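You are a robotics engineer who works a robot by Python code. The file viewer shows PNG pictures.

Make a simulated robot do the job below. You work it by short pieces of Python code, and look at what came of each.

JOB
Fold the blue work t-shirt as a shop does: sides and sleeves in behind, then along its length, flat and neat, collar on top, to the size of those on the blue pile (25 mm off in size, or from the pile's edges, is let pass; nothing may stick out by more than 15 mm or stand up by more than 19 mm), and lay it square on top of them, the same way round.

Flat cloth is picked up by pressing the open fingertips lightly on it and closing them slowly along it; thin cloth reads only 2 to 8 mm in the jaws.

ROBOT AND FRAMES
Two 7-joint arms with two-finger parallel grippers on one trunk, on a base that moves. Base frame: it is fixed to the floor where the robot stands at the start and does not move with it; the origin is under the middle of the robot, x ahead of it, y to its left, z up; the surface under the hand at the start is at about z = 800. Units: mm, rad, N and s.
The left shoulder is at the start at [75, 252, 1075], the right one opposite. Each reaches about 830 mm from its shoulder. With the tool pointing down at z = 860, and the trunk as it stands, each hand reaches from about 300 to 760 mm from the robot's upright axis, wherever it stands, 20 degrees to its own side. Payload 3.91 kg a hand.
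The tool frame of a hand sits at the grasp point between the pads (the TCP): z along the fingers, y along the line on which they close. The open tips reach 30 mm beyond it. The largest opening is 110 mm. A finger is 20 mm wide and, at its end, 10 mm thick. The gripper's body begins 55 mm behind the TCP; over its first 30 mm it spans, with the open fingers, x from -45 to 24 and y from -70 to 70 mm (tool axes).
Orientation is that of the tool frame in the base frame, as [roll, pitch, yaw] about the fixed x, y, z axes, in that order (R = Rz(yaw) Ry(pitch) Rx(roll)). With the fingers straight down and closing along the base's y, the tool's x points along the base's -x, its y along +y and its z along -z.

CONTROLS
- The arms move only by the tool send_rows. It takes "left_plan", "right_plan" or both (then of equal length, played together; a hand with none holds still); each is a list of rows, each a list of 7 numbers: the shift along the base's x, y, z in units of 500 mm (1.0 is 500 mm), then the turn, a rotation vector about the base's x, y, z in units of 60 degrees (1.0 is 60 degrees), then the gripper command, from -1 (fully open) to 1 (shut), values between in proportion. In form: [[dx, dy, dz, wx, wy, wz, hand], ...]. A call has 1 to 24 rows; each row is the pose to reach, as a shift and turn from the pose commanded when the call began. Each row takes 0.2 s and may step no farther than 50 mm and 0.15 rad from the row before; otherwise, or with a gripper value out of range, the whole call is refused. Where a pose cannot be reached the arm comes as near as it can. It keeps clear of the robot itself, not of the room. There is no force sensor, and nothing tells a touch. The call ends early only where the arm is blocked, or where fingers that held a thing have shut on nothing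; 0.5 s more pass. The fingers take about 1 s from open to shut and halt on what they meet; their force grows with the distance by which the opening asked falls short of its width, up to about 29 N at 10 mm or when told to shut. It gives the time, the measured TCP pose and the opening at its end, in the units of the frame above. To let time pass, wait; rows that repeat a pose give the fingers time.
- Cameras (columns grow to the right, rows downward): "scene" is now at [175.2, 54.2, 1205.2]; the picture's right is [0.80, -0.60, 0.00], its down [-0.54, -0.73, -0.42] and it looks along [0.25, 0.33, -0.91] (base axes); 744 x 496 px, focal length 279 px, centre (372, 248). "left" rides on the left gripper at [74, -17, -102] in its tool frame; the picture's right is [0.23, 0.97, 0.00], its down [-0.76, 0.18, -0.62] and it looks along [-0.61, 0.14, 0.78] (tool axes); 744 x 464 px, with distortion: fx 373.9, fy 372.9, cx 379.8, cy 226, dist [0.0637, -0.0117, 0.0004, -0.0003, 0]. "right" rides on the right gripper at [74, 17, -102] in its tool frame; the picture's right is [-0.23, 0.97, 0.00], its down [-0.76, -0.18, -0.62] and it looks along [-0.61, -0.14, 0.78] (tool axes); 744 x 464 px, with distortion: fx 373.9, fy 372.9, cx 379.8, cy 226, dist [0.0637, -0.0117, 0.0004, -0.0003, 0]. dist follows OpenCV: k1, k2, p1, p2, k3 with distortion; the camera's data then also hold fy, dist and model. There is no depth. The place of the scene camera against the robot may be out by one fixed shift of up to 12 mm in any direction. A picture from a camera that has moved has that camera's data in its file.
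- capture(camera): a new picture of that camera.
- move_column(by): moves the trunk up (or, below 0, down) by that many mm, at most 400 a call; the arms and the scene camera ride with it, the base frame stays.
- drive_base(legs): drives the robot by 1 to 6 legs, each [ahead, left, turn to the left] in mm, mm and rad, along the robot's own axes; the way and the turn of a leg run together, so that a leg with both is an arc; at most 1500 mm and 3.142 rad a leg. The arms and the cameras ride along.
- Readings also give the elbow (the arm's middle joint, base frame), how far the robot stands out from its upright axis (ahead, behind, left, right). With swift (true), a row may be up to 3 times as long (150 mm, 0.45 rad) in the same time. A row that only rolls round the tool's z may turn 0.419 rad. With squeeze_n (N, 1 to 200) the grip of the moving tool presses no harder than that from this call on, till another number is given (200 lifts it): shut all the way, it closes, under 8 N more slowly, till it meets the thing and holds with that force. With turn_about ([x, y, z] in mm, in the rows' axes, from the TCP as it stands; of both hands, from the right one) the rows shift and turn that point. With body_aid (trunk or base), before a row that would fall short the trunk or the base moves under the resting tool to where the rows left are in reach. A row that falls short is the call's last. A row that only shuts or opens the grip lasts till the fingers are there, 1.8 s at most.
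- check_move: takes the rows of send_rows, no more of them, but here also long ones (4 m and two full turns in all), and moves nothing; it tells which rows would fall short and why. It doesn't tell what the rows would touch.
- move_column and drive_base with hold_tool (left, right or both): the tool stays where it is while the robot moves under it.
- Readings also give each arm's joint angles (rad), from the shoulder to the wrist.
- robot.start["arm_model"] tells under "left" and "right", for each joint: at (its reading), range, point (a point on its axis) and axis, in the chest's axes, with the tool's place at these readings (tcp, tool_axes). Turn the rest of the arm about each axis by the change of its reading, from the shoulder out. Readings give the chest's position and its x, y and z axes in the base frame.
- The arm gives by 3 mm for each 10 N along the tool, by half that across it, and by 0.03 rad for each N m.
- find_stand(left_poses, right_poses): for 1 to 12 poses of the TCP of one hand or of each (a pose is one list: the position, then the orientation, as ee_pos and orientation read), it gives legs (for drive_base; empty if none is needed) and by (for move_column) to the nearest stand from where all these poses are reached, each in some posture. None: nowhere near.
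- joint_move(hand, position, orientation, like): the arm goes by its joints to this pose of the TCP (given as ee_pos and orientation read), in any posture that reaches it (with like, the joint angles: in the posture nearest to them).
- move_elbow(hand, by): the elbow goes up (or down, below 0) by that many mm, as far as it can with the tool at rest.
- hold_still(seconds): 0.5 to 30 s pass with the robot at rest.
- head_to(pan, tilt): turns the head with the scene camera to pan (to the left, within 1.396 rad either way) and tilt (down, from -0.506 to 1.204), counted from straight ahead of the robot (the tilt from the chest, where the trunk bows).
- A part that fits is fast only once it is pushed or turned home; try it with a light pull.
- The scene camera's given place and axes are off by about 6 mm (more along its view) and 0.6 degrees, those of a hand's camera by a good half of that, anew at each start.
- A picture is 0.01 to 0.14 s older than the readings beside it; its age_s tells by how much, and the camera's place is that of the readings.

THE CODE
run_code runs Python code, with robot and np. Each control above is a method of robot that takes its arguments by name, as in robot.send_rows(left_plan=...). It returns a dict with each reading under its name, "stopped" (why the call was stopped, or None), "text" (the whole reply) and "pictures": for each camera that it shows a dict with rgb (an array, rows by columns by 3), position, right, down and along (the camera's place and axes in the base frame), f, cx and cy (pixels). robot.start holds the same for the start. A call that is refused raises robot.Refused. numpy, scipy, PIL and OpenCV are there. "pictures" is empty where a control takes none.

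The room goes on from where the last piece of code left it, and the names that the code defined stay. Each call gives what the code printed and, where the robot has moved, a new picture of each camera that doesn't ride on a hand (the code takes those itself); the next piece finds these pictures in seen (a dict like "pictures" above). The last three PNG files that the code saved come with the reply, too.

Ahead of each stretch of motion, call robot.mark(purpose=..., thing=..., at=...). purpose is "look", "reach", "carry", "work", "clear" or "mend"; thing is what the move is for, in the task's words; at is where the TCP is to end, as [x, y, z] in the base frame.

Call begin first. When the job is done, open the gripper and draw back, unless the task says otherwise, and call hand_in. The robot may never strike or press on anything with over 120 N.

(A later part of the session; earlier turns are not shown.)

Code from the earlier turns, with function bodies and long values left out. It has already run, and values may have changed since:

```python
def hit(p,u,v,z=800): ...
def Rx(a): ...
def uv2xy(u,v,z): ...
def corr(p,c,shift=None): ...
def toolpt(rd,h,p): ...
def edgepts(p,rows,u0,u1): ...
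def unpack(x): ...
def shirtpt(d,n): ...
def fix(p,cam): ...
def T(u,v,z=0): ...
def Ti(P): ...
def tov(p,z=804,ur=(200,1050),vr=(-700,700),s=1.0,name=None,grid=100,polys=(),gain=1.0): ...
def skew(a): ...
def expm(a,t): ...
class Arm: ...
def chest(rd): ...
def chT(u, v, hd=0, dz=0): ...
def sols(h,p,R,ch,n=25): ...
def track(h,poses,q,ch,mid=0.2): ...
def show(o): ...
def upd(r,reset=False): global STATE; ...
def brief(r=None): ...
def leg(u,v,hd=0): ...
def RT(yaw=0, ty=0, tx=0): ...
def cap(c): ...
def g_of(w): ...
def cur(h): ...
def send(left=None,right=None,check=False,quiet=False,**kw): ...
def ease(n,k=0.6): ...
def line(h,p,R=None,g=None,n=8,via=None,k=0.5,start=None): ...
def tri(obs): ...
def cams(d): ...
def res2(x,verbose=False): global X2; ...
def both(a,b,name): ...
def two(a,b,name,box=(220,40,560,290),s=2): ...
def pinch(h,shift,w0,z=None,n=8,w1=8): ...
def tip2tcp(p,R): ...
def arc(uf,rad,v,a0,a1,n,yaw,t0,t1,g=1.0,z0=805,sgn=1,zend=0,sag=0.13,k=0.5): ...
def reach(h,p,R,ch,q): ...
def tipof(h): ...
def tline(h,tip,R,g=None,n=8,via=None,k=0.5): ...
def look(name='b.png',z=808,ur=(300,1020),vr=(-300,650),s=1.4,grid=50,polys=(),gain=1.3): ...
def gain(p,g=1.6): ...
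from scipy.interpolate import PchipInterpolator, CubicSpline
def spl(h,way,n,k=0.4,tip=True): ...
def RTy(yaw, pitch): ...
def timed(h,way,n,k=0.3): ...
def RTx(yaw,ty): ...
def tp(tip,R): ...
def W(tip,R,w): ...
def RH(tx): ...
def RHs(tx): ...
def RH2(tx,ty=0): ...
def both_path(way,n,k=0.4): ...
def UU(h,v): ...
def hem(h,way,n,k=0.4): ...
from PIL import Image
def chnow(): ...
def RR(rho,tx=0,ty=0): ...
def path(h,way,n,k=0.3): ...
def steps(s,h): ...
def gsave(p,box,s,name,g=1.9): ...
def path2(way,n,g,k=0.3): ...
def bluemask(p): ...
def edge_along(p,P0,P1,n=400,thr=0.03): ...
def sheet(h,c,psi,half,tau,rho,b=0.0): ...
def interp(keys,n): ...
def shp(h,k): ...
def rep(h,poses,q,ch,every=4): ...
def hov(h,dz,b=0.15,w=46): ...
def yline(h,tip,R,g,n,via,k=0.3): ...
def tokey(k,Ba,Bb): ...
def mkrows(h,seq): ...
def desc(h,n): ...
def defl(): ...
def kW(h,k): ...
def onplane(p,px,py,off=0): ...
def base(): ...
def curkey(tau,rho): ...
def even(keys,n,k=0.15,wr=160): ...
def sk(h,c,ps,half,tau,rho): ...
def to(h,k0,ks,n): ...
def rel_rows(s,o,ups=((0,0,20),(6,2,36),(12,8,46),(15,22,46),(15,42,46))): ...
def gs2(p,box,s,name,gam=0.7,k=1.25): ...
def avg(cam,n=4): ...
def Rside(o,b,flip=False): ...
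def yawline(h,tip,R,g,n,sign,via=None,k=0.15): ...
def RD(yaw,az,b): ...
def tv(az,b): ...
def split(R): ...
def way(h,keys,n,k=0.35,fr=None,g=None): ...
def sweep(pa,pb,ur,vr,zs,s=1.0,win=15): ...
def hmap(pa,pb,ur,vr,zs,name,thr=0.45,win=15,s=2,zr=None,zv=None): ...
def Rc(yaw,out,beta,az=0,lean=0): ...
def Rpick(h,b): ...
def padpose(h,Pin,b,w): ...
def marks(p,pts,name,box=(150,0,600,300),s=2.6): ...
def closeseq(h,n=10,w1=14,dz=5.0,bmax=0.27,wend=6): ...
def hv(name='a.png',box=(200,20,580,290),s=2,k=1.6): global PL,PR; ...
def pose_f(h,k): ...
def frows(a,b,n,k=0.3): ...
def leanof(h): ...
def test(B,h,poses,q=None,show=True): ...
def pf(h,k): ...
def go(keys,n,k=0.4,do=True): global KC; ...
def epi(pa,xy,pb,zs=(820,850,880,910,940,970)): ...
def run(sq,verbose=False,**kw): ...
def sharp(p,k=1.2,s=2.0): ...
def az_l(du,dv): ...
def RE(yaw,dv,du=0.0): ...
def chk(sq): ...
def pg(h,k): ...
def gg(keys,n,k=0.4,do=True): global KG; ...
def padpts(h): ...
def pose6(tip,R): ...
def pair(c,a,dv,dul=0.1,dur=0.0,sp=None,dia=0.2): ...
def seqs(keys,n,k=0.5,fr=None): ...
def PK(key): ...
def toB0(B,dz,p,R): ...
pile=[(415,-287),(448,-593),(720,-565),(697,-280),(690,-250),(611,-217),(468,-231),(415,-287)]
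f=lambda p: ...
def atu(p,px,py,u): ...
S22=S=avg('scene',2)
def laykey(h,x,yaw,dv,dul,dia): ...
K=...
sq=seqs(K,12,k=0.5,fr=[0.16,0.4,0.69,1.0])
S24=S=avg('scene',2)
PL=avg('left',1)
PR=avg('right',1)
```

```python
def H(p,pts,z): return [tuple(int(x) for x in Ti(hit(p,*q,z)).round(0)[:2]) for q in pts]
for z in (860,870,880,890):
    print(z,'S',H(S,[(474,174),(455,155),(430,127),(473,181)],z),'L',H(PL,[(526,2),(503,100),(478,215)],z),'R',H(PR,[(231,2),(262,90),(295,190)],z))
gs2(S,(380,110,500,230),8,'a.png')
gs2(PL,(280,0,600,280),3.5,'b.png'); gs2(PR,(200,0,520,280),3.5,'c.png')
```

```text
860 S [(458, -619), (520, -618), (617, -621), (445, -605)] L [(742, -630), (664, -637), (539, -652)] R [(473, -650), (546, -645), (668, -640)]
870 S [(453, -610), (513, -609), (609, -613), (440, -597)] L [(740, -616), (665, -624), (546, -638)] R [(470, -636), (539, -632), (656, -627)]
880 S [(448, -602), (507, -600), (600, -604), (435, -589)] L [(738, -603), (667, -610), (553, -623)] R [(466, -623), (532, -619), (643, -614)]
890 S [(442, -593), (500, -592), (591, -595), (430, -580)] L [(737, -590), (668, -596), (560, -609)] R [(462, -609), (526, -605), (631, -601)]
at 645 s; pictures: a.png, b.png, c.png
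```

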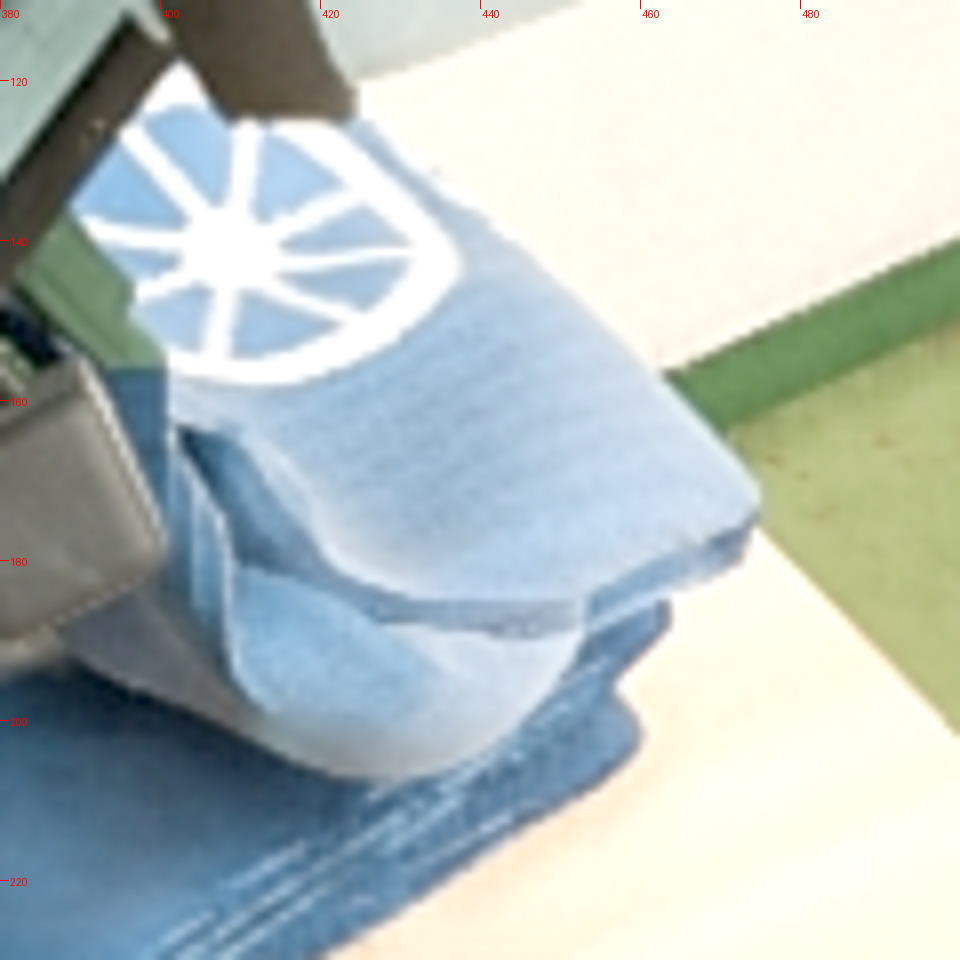

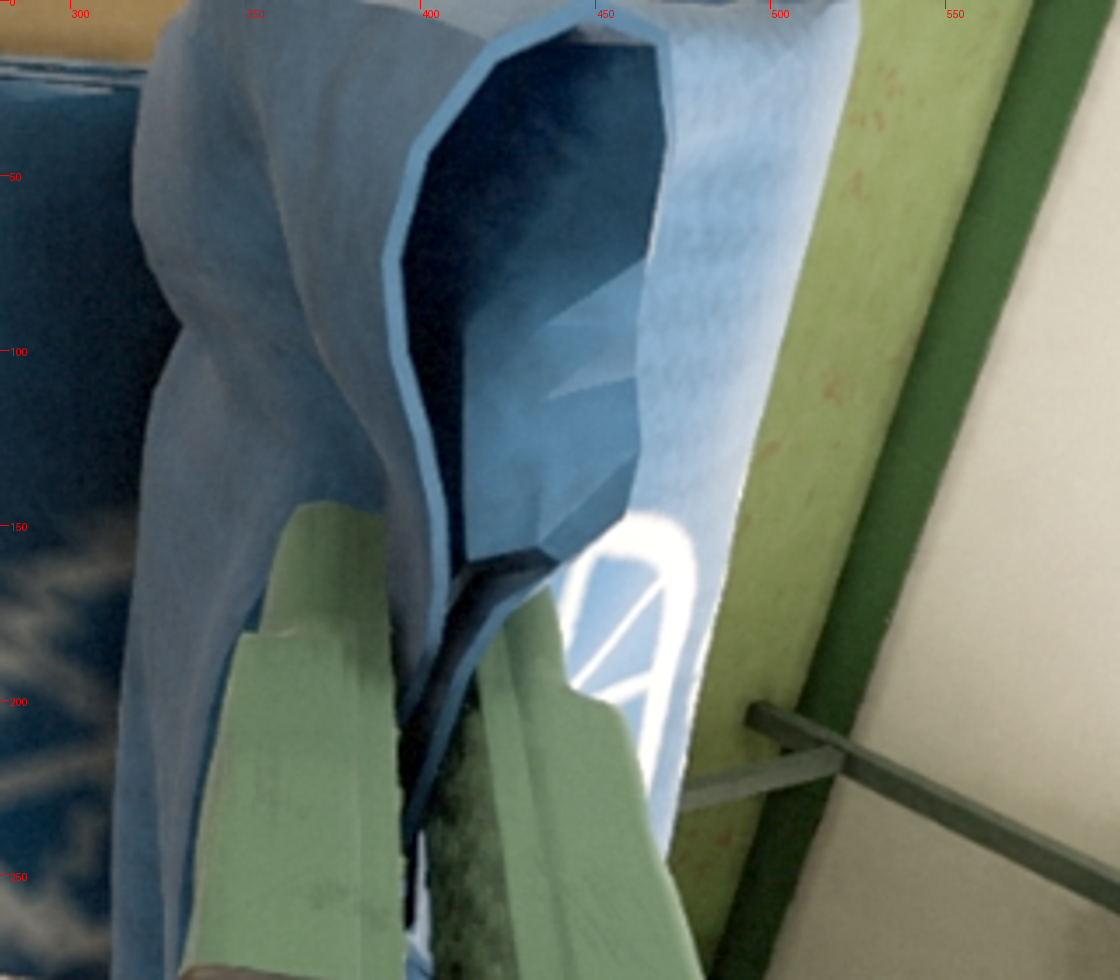

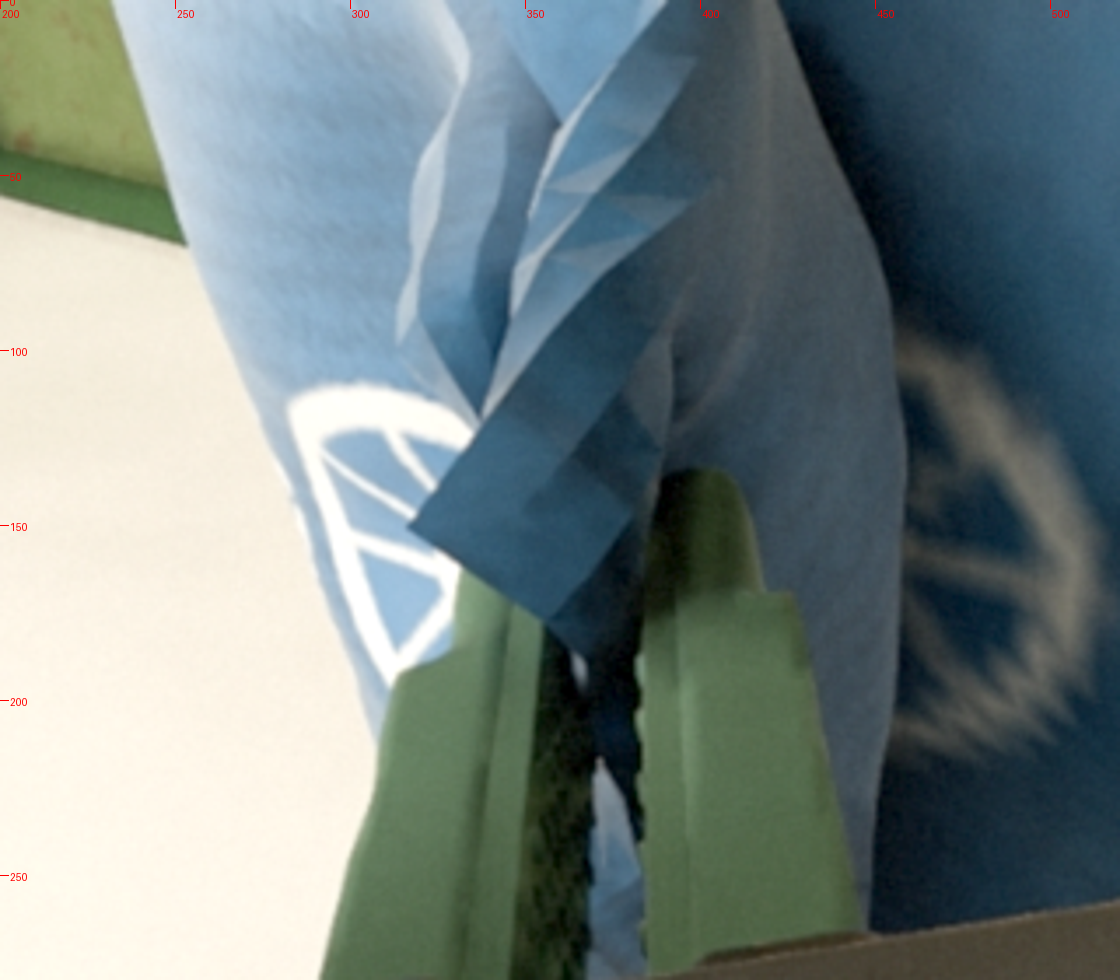

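```python
print(Ti(PL['position']).round(0),Ti(PR['position']).round(0),Ti(S['position']).round(0))
print('pile far edge in L',H(PL,[(70,3),(200,13),(315,22)],848),H(PL,[(200,10),(315,18)],805))
PL=avg('left',4); PR=avg('right',4)
I=Image.fromarray(PL['rgb']).crop((380,0,560,70)).resize((1260,490),Image.BICUBIC); I.save('a.png')
marks(S,[(448,-593,848),(720,-565,848),(415,-287,848),(430,-450,848),(584,-580,848)],'b.png',box=(330,100,520,240),s=6)
for z in (865,875,885): print(z,H(S,[(474,174),(460,181),(452,185),(435,186),(428,207),(443,201),(452,192)],z))
```

```text
[ 697. -316. 1095.] [ 392. -347. 1086.] [ 224. -232. 1303.]
pile far edge in L [(689, -321), (695, -374), (701, -441)] [(696, -385), (704, -463)]
865 [(456, -615), (455, -578), (455, -558), (470, -527), (435, -485), (433, -519), (441, -547)]
875 [(450, -606), (450, -570), (450, -550), (464, -520), (431, -479), (428, -512), (436, -540)]
885 [(445, -597), (445, -562), (445, -543), (459, -513), (426, -474), (423, -505), (431, -533)]
at 645 s; pictures: a.png, b.png
```

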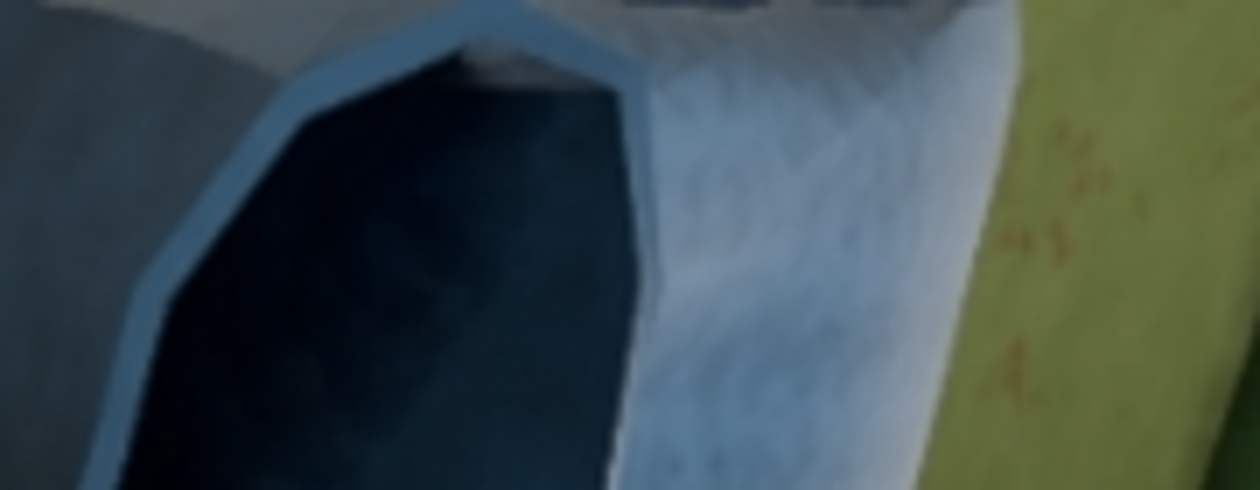

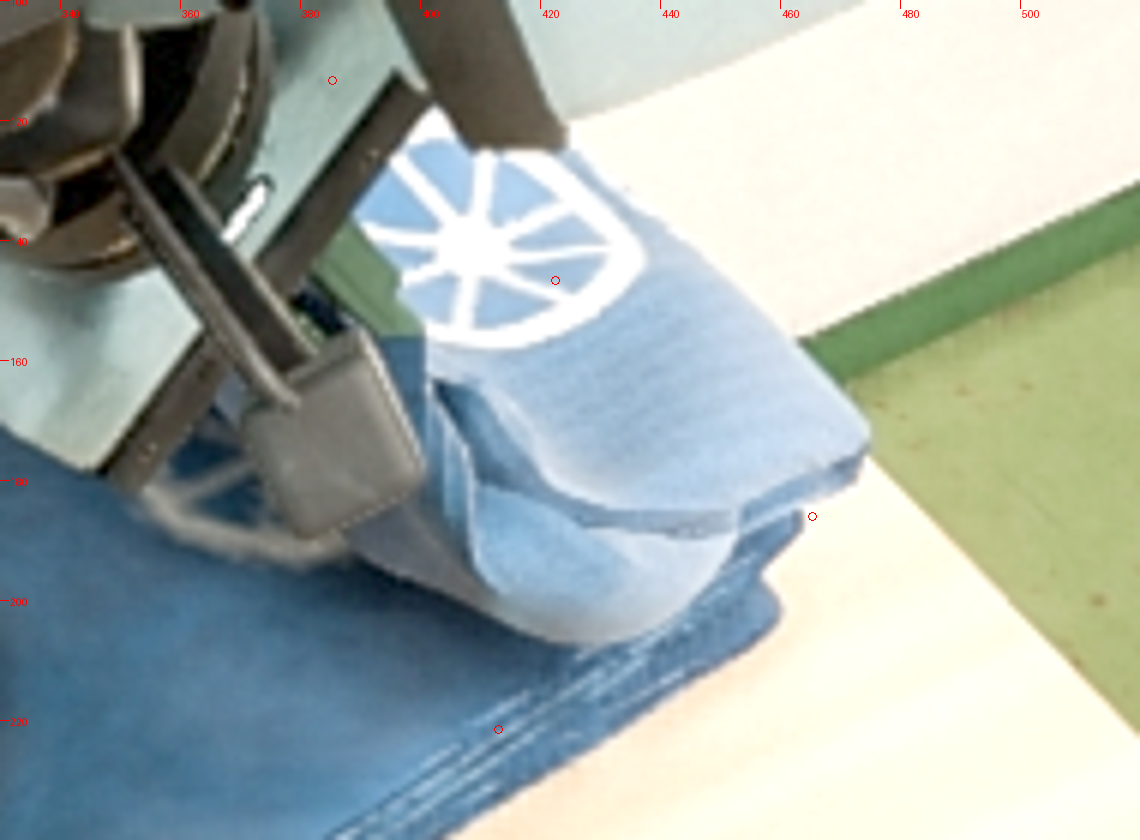

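```python
K=[pair((558,-360,944),0.095,0.58,0.15,0.05,dia=-0.13),pair((552,-325,908),0.10,0.55,0.12,0.05,dia=-0.16),pair((550,-309,886),0.10,0.52,0.1,0.05,dia=-0.18)]
sq=seqs(K,10,k=0.6,fr=[0.47,0.8,1.0]); print({h:steps(sq[h],h) for h in sq})
run(sq)
S25=S=avg('scene',3); PL=avg('left',2); PR=avg('right',2)
Image.fromarray(np.hstack([f(PL),f(PR)])).save('b.png'); gs2(S,(250,70,520,300),4,'a.png')
```

```text
{'left': array([20.512,  0.019]), 'right': array([20.248,  0.018])}
t 647.3 stopped None base [  78.4 -136.4] -0.584 chest [133.6, -136.7, 1182.1]
  left [ 636.  -285.7  912.1] rot [-0.265  0.761  2.957] w 6.6 q [1.281, 0.766, -0.96, 1.864, 1.023, -1.262, -1.733] elb [ 554.  106. 1024.]
  right [ 457.3 -303.   912.7] rot [-0.526 -0.029  0.27 ] w 8.0 q [2.112, -0.258, -1.988, 1.578, -1.696, 1.574, -2.164] elb [ 309. -457. 1207.]
at 648 s; pictures: scene, b.png, a.png
```

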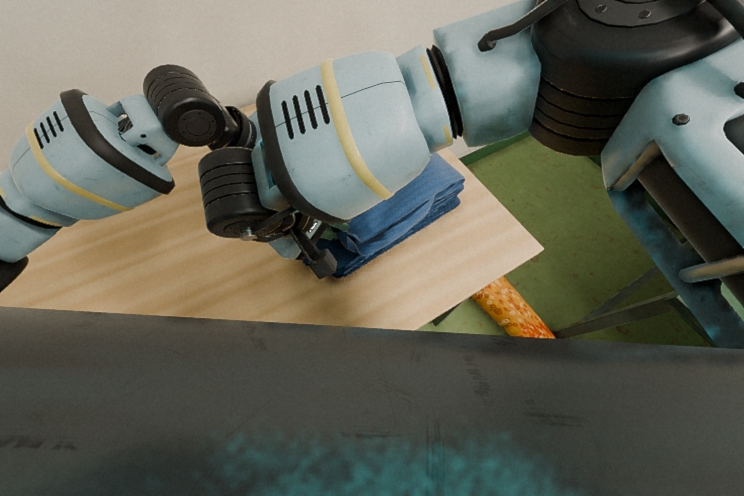

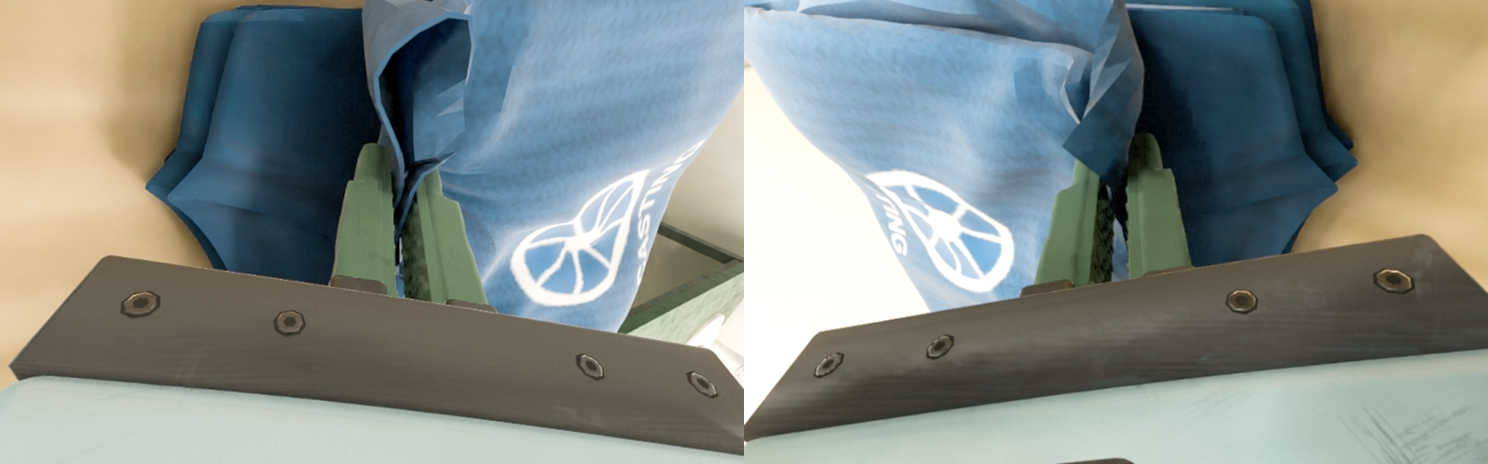

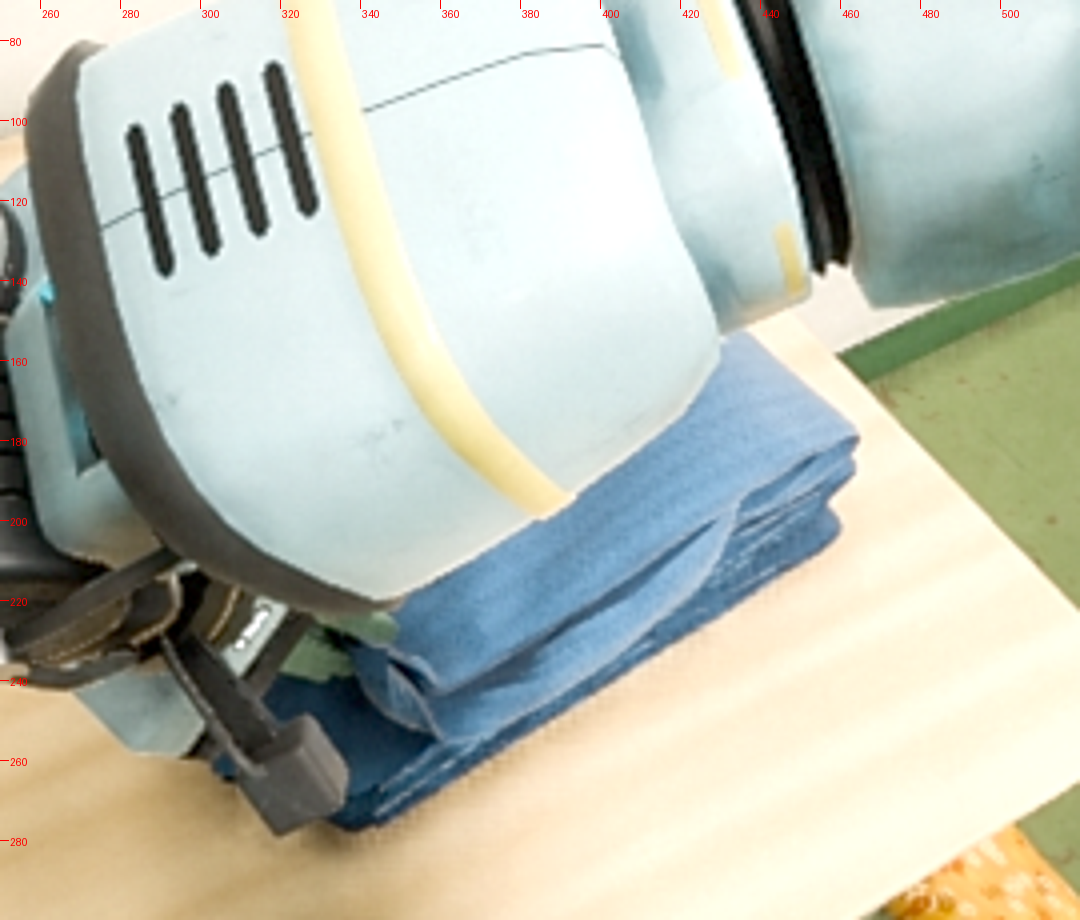

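```python
for z in (862,872,882):
    print(z,'corner',H(S,[(464,179),(437,153)],z),'top edge',H(S,[(450,184),(428,199),(395,219),(358,243)],z),'hem edge',H(S,[(433,197),(428,213),(410,225),(385,240),(361,256)],z))
print('pile corners now',H(S,[(463,187),(459,203),(340,277)],848),H(S22,[(463,187)],848))
print('pile tips L',H(PL,[(168,196),(250,8),(236,22)],848),'R',H(PR,[(594,188),(524,24)],848))
tov(S,z=868,ur=(380,760),vr=(-640,-200),s=2.2,name='a.png',grid=50,gain=1.6,polys=[pile])
tov(PR,z=872,ur=(380,760),vr=(-640,-200),s=2.2,name='b.png',grid=50,gain=1.2,polys=[pile])
tov(PL,z=872,ur=(380,760),vr=(-640,-200),s=2.2,name='c.png',grid=50,gain=1.2,polys=[pile])
```

```text
862 corner [(457, -591), (542, -586)] top edge [(461, -558), (452, -498), (445, -417), (435, -332)] hem edge [(451, -509), (426, -479), (420, -434), (416, -377), (410, -324)]
872 corner [(452, -583), (535, -578)] top edge [(455, -551), (447, -492), (440, -413), (430, -330)] hem edge [(446, -503), (421, -473), (416, -430), (412, -374), (406, -322)]
882 corner [(446, -575), (528, -570)] top edge [(450, -543), (442, -486), (435, -409), (426, -328)] hem edge [(441, -497), (416, -468), (411, -425), (408, -371), (402, -320)]
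pile corners now [(449, -587), (421, -555), (399, -276)] [(449, -588)]
pile tips L [(620, -226), (686, -261), (681, -256)] R [(469, -240), (416, -283)]
at 648 s; pictures: a.png, b.png, c.png
```

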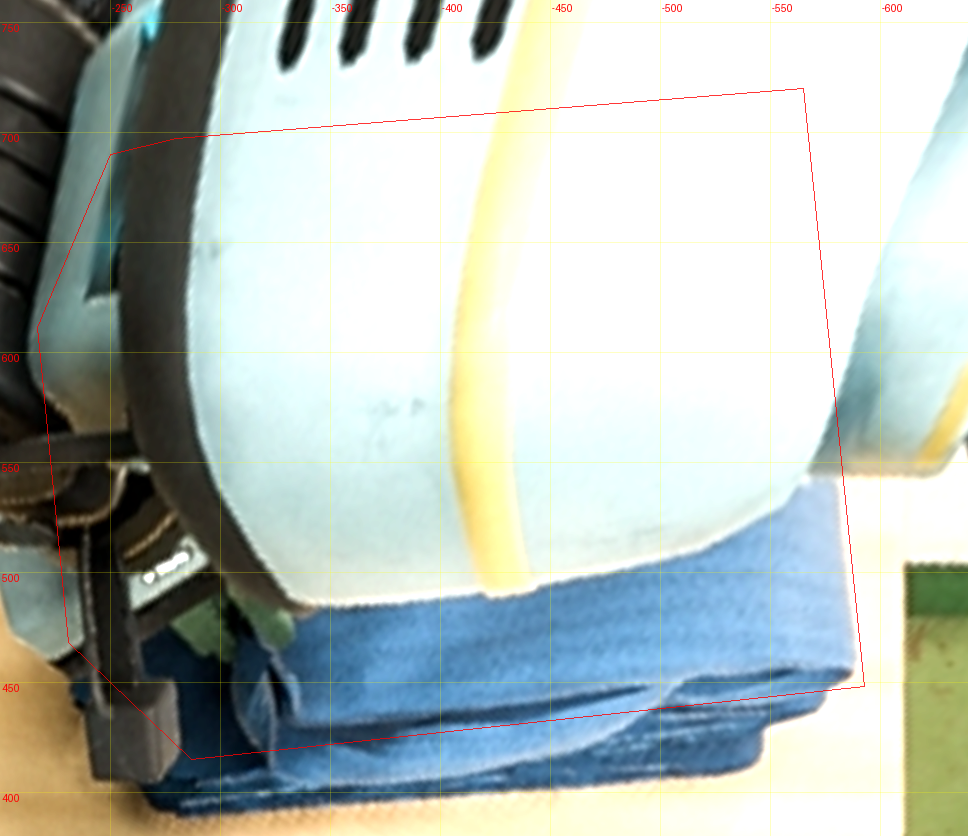

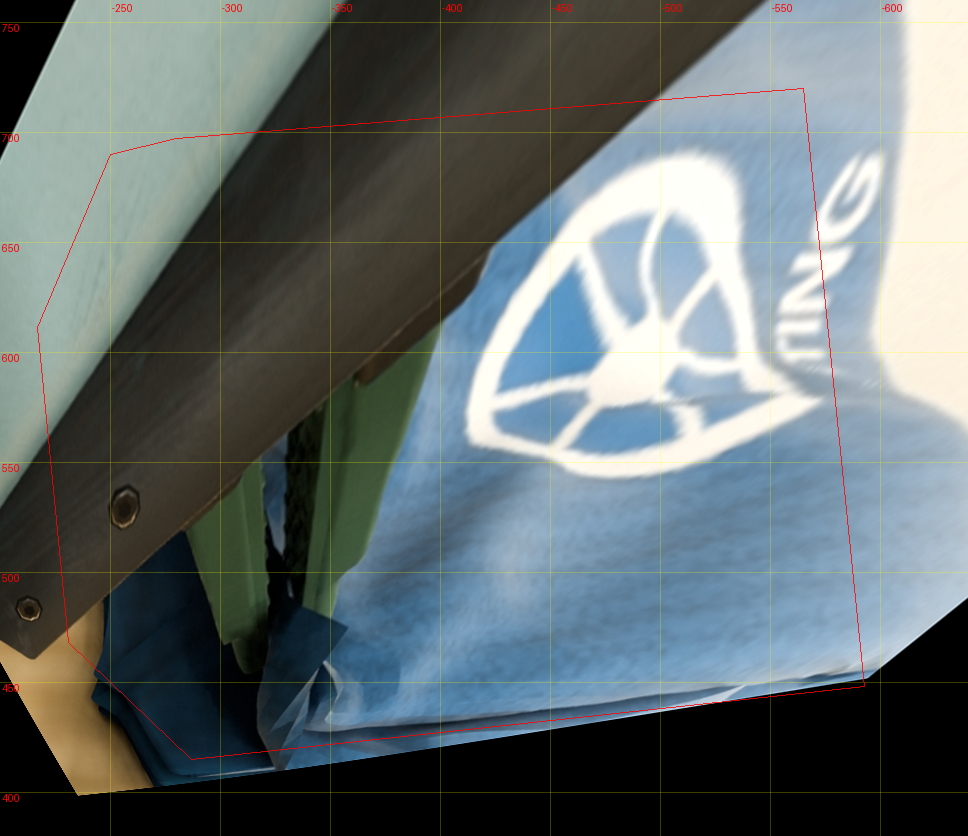

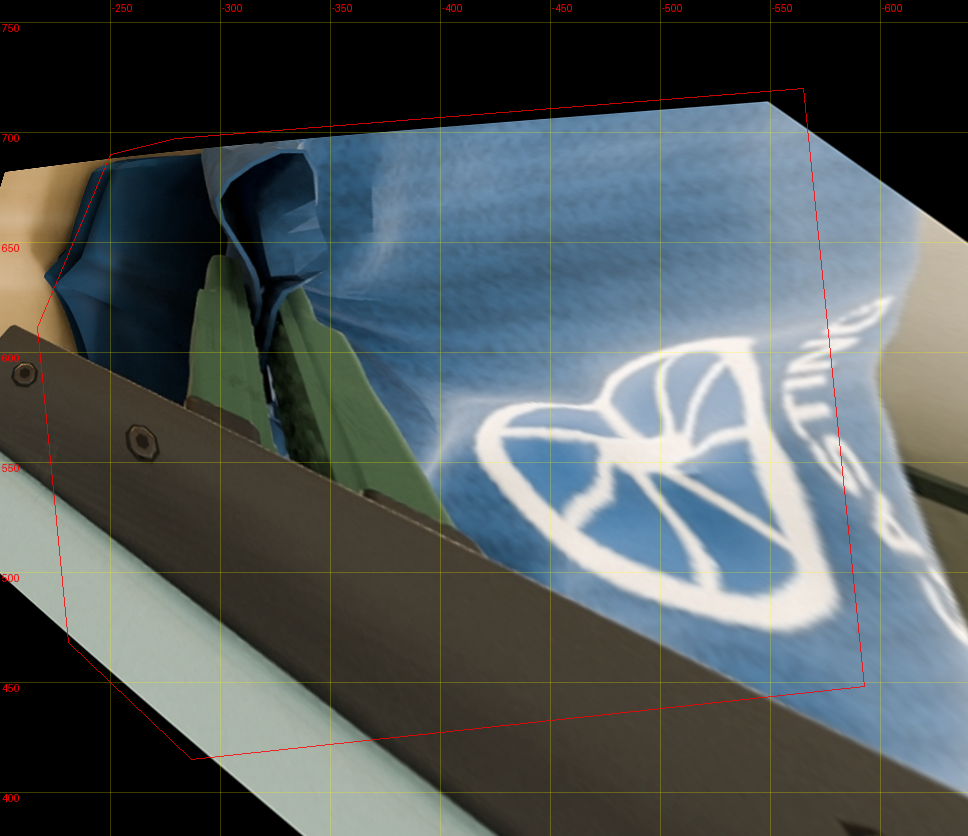

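```python
YW={'left':-np.pi-0.08,'right':0.28}; DIR={h:np.array([-np.sin(a),np.cos(a),0]) for h,a in(('left',-0.08),('right',0.28))}
DU={'left':0.1,'right':0.05}
def opose(h,Pout,lean,w,du=None):
    d=DIR[h]; R=Rc(YW[h],d,lean,0.0,DU[h] if du is None else du)
    y=R[:,1]*np.sign(R[:,1]@d); return np.array(Pout,float)+y*w/2,R
PO={}
sq={}
for h in('left','right'):
    t=tipof(h)+DIR[h]*4; t[2]=869
    _,R=opose(h,t,0.42,7); A=tline(h,t,R,1.0,n=3,k=0.6)
    PO[h]=t-R[:,1]*np.sign(R[:,1]@DIR[h])*3.5; PO[h][2]=869
    Bq=[]
    for w,b in((14,0.40),(23,0.36),(32,0.33)):
        tp,R=opose(h,PO[h],b,w); Bq.append(W(tp,R,w))
    sq[h]=A+Bq; print(h,PO[h].round(1),R[:,2].round(2),[(tp+s*R[:,1]*16).round(1) for s in(-1,1)],steps(sq[h],h))
robot.mark(purpose='carry',thing='folded blue work t-shirt, set down on the blue pile',at=[float(x) for x in T(*sq['right'][-1][0])])
run(sq); defl()
S26=S=avg('scene',2); PL=avg('left',2); PR=avg('right',2)
Image.fromarray(np.hstack([f(PL),f(PR)])).save('b.png'); gs2(S,(250,120,520,300),4,'a.png')
```

```text
left [ 640.1 -299.2  869. ] [ 0.07 -0.33 -0.94] [array([ 642.5, -269. ,  858.6]), array([ 640.1, -299.2,  869. ])] [6.917 0.052]
right [ 459.8 -317.3  869. ] [ 0.14 -0.3  -0.94] [array([ 459.8, -317.3,  869. ]), array([ 451.4, -288.2,  858.6])] [6.905 0.059]
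t 650.3 stopped None base [  78.4 -136.4] -0.584 chest [133.4, -137.0, 1182.1]
  left [ 639.  -275.9  894.9] rot [-0.13   0.522  3.032] w 30.8 q [1.335, 0.719, -1.002, 1.759, 1.101, -1.407, -1.761] elb [ 560.   87. 1029.]
  right [ 451.  -292.9  892.5] rot [-0.32  -0.095  0.286] w 31.8 q [2.058, -0.152, -1.955, 1.676, -1.758, 1.412, -2.147] elb [ 299. -492. 1191.]
left defl [-0.1 -1.7  2.8] pads [array([ 642.3, -271.4,  861.6]), array([ 640. , -300.4,  871.8])]
right defl [-0.4  0.9  0.3] pads [array([ 459.3, -316.3,  869.3]), array([ 451. , -287.4,  859. ])]
at 651 s; pictures: scene, b.png, a.png
```

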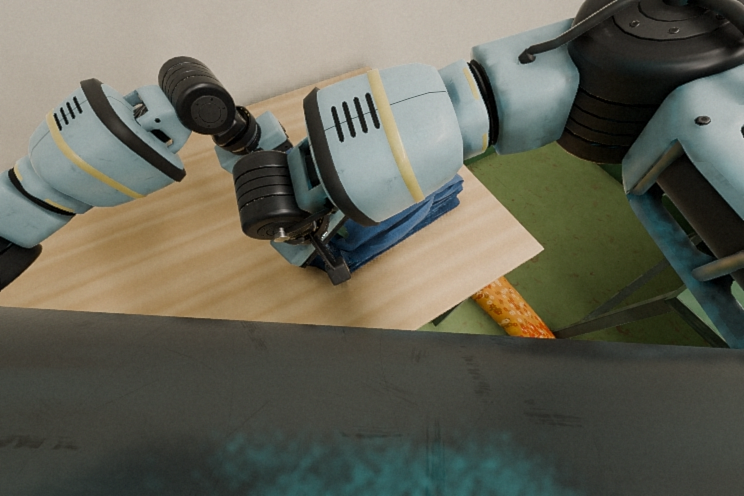

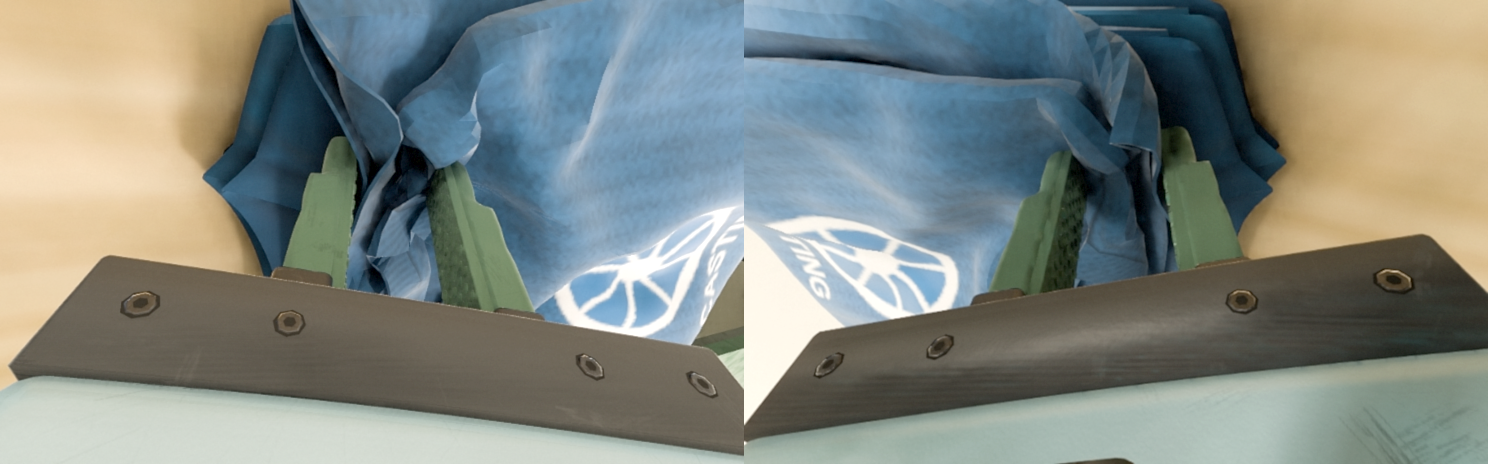

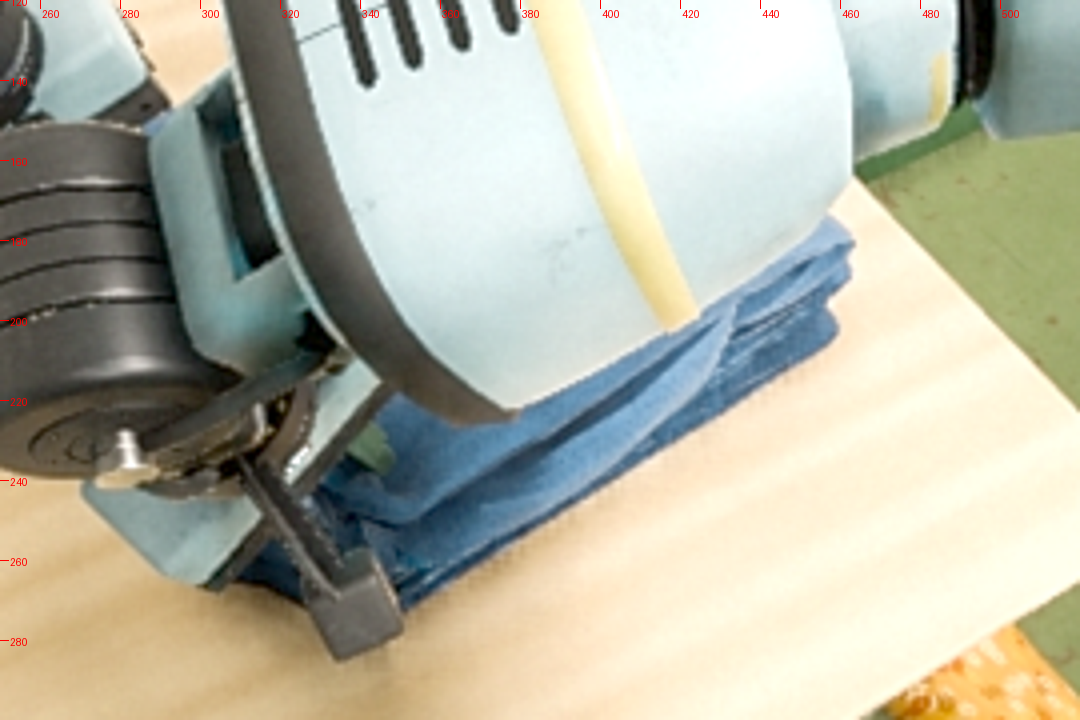

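```python
PL=avg('left',4); PR=avg('right',4)
gs2(PL,(190,0,570,320),3.4,'a.png'); gs2(PR,(200,0,580,320),3.4,'b.png')
```

```text
at 653 s; pictures: a.png, b.png
```

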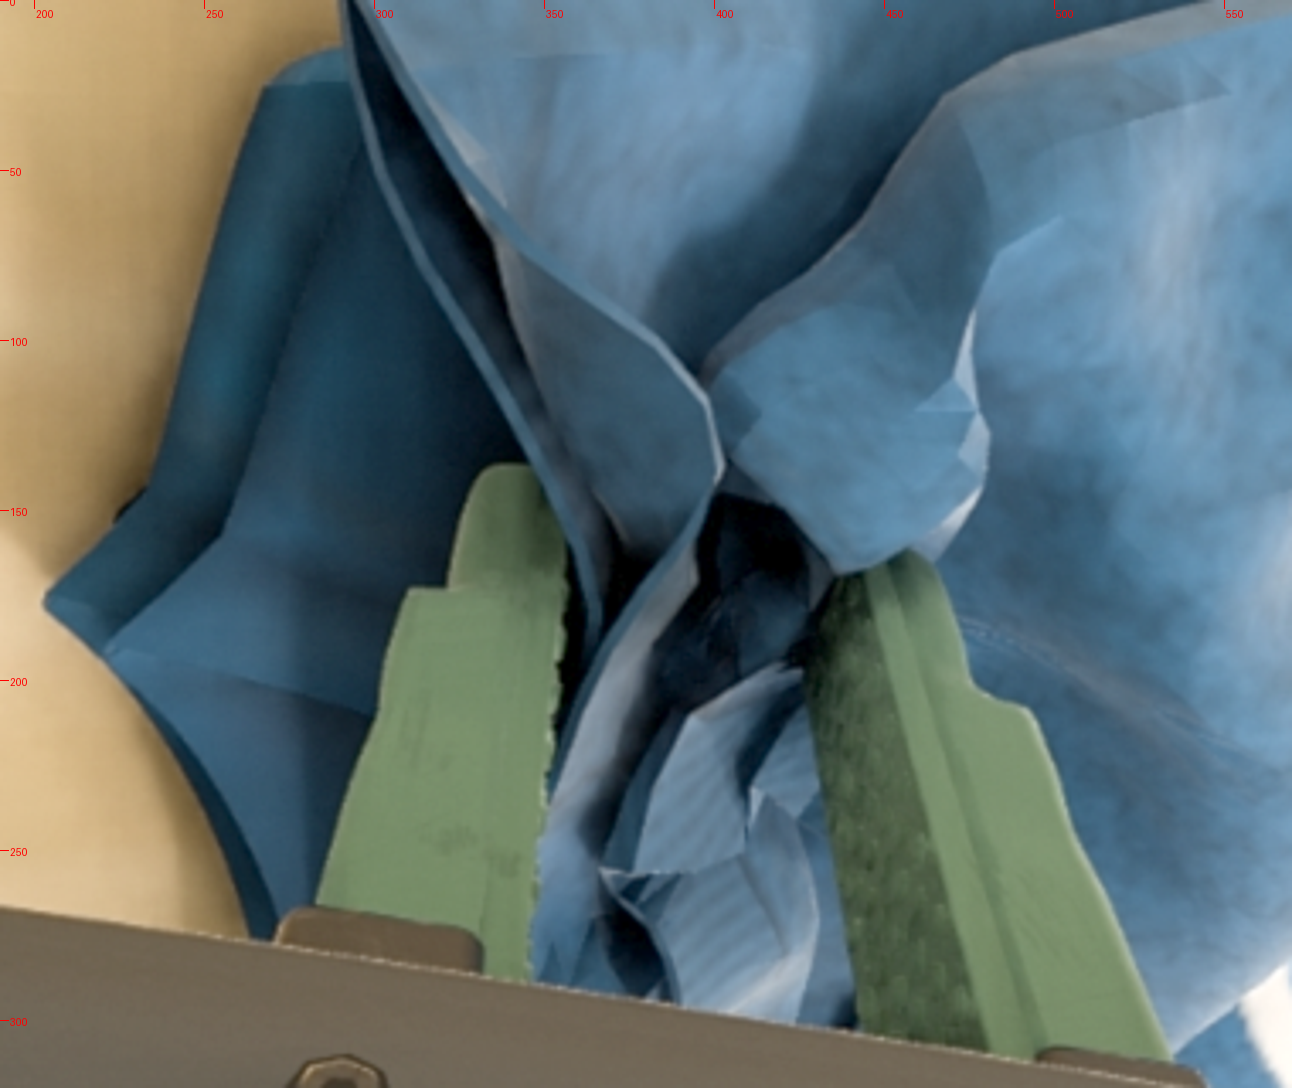

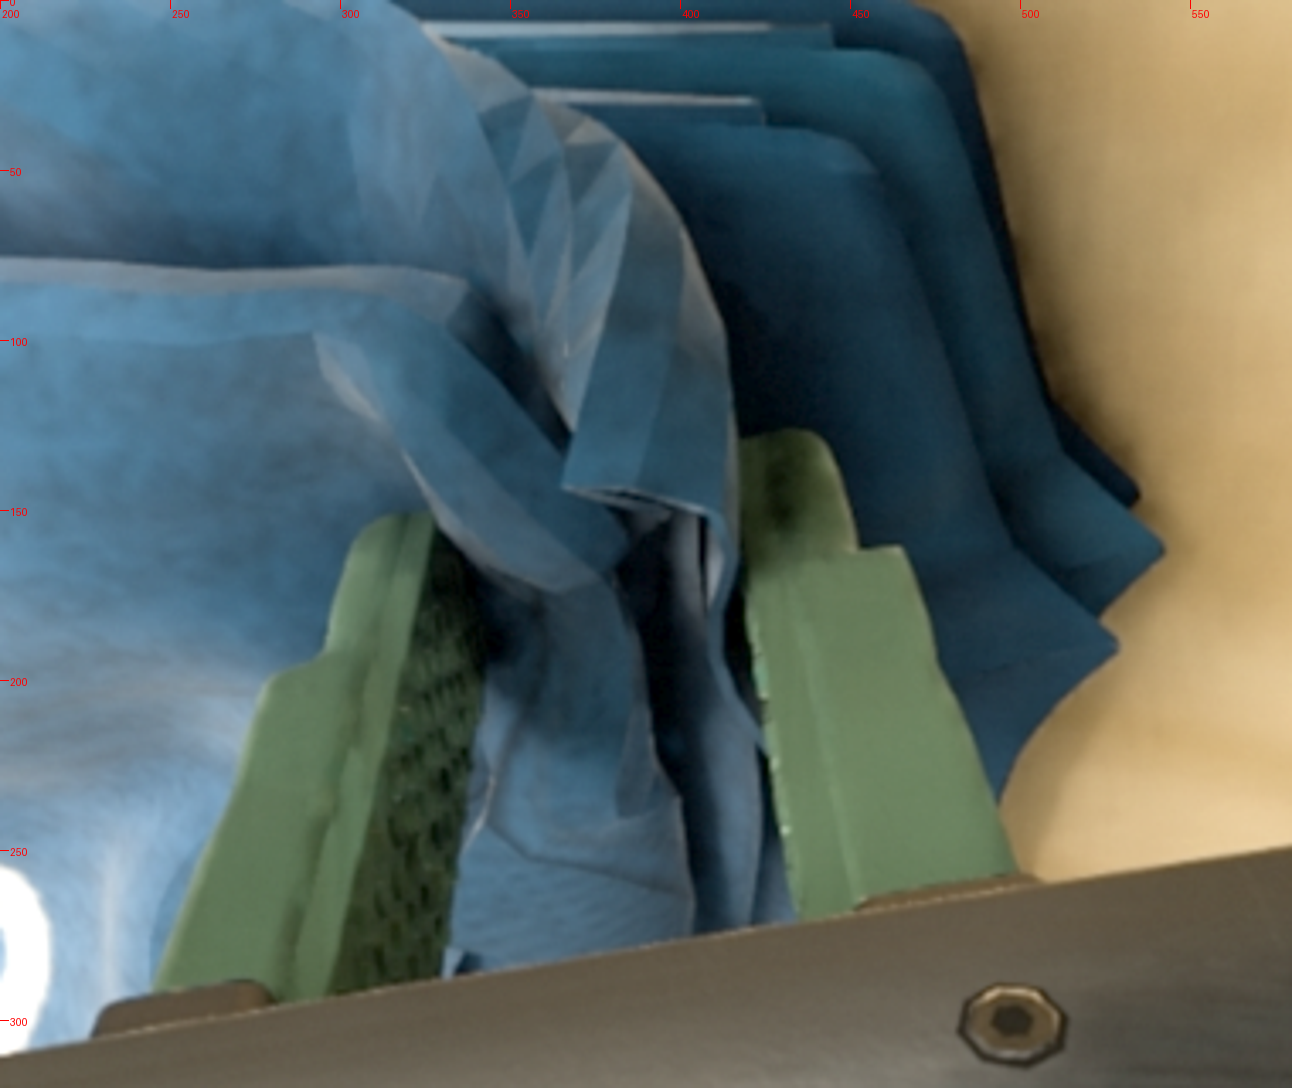

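```python
def ostroke(h,keys,n,k=0.4):
    # keys: (distance along DIR, z, lean, w), from the present state in OS[h]
    A=np.array([OS[h]]+list(keys),float); fr=np.linspace(0,1,len(A)); fI=PchipInterpolator(fr,A); out=[]
    for s in np.clip(ease(n,k),0,1):
        d,z,b,w=fI(s); P=PO[h]+DIR[h]*d; P[2]=z; tp,R=opose(h,P,b,w); out.append(W(tp,R,w))
    return out
OS={'left':(0,869,0.33,32),'right':(0,869,0.33,32)}
KS={'left':[(8,870,0.18,42),(32,870,0.1,50)],'right':[(8,867,0.18,42),(32,866,0.1,50)]}
sq={h:ostroke(h,KS[h],7) for h in KS}
robot.mark(purpose='work',thing='stroke the collar end of the blue t-shirt flat',at=[float(x) for x in T(*sq['right'][-1][0])])
if run(sq):
    for h in KS: OS[h]=KS[h][-1]
defl()
PL=avg('left',2); PR=avg('right',2)
gs2(PL,(190,0,610,320),3,'a.png'); gs2(PR,(160,0,580,320),3,'b.png')
```

```text
t 654.4 stopped None base [  78.5 -136.5] -0.582 chest [133.2, -136.6, 1183.1]
  left [ 641.7 -239.4  898.3] rot [-0.145  0.162  3.061] w 50.8 q [1.407, 0.723, -1.068, 1.752, 1.101, -1.621, -1.751] elb [ 567.   83. 1045.]
  right [ 441.5 -260.   895.1] rot [-0.102 -0.064  0.282] w 49.3 q [2.007, -0.108, -1.88, 1.684, -1.676, 1.314, -2.189] elb [ 294. -505. 1179.]
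left defl [-0.1 -0.1  1.1] pads [array([ 646.4, -217.5,  866. ]), array([ 642.5, -267.8,  871.2])]
right defl [-0.3  0.1  1.8] pads [array([ 450.6, -286.3,  868. ]), array([ 437.1, -239.2,  862.6])]
at 655 s; pictures: scene, a.png, b.png
```

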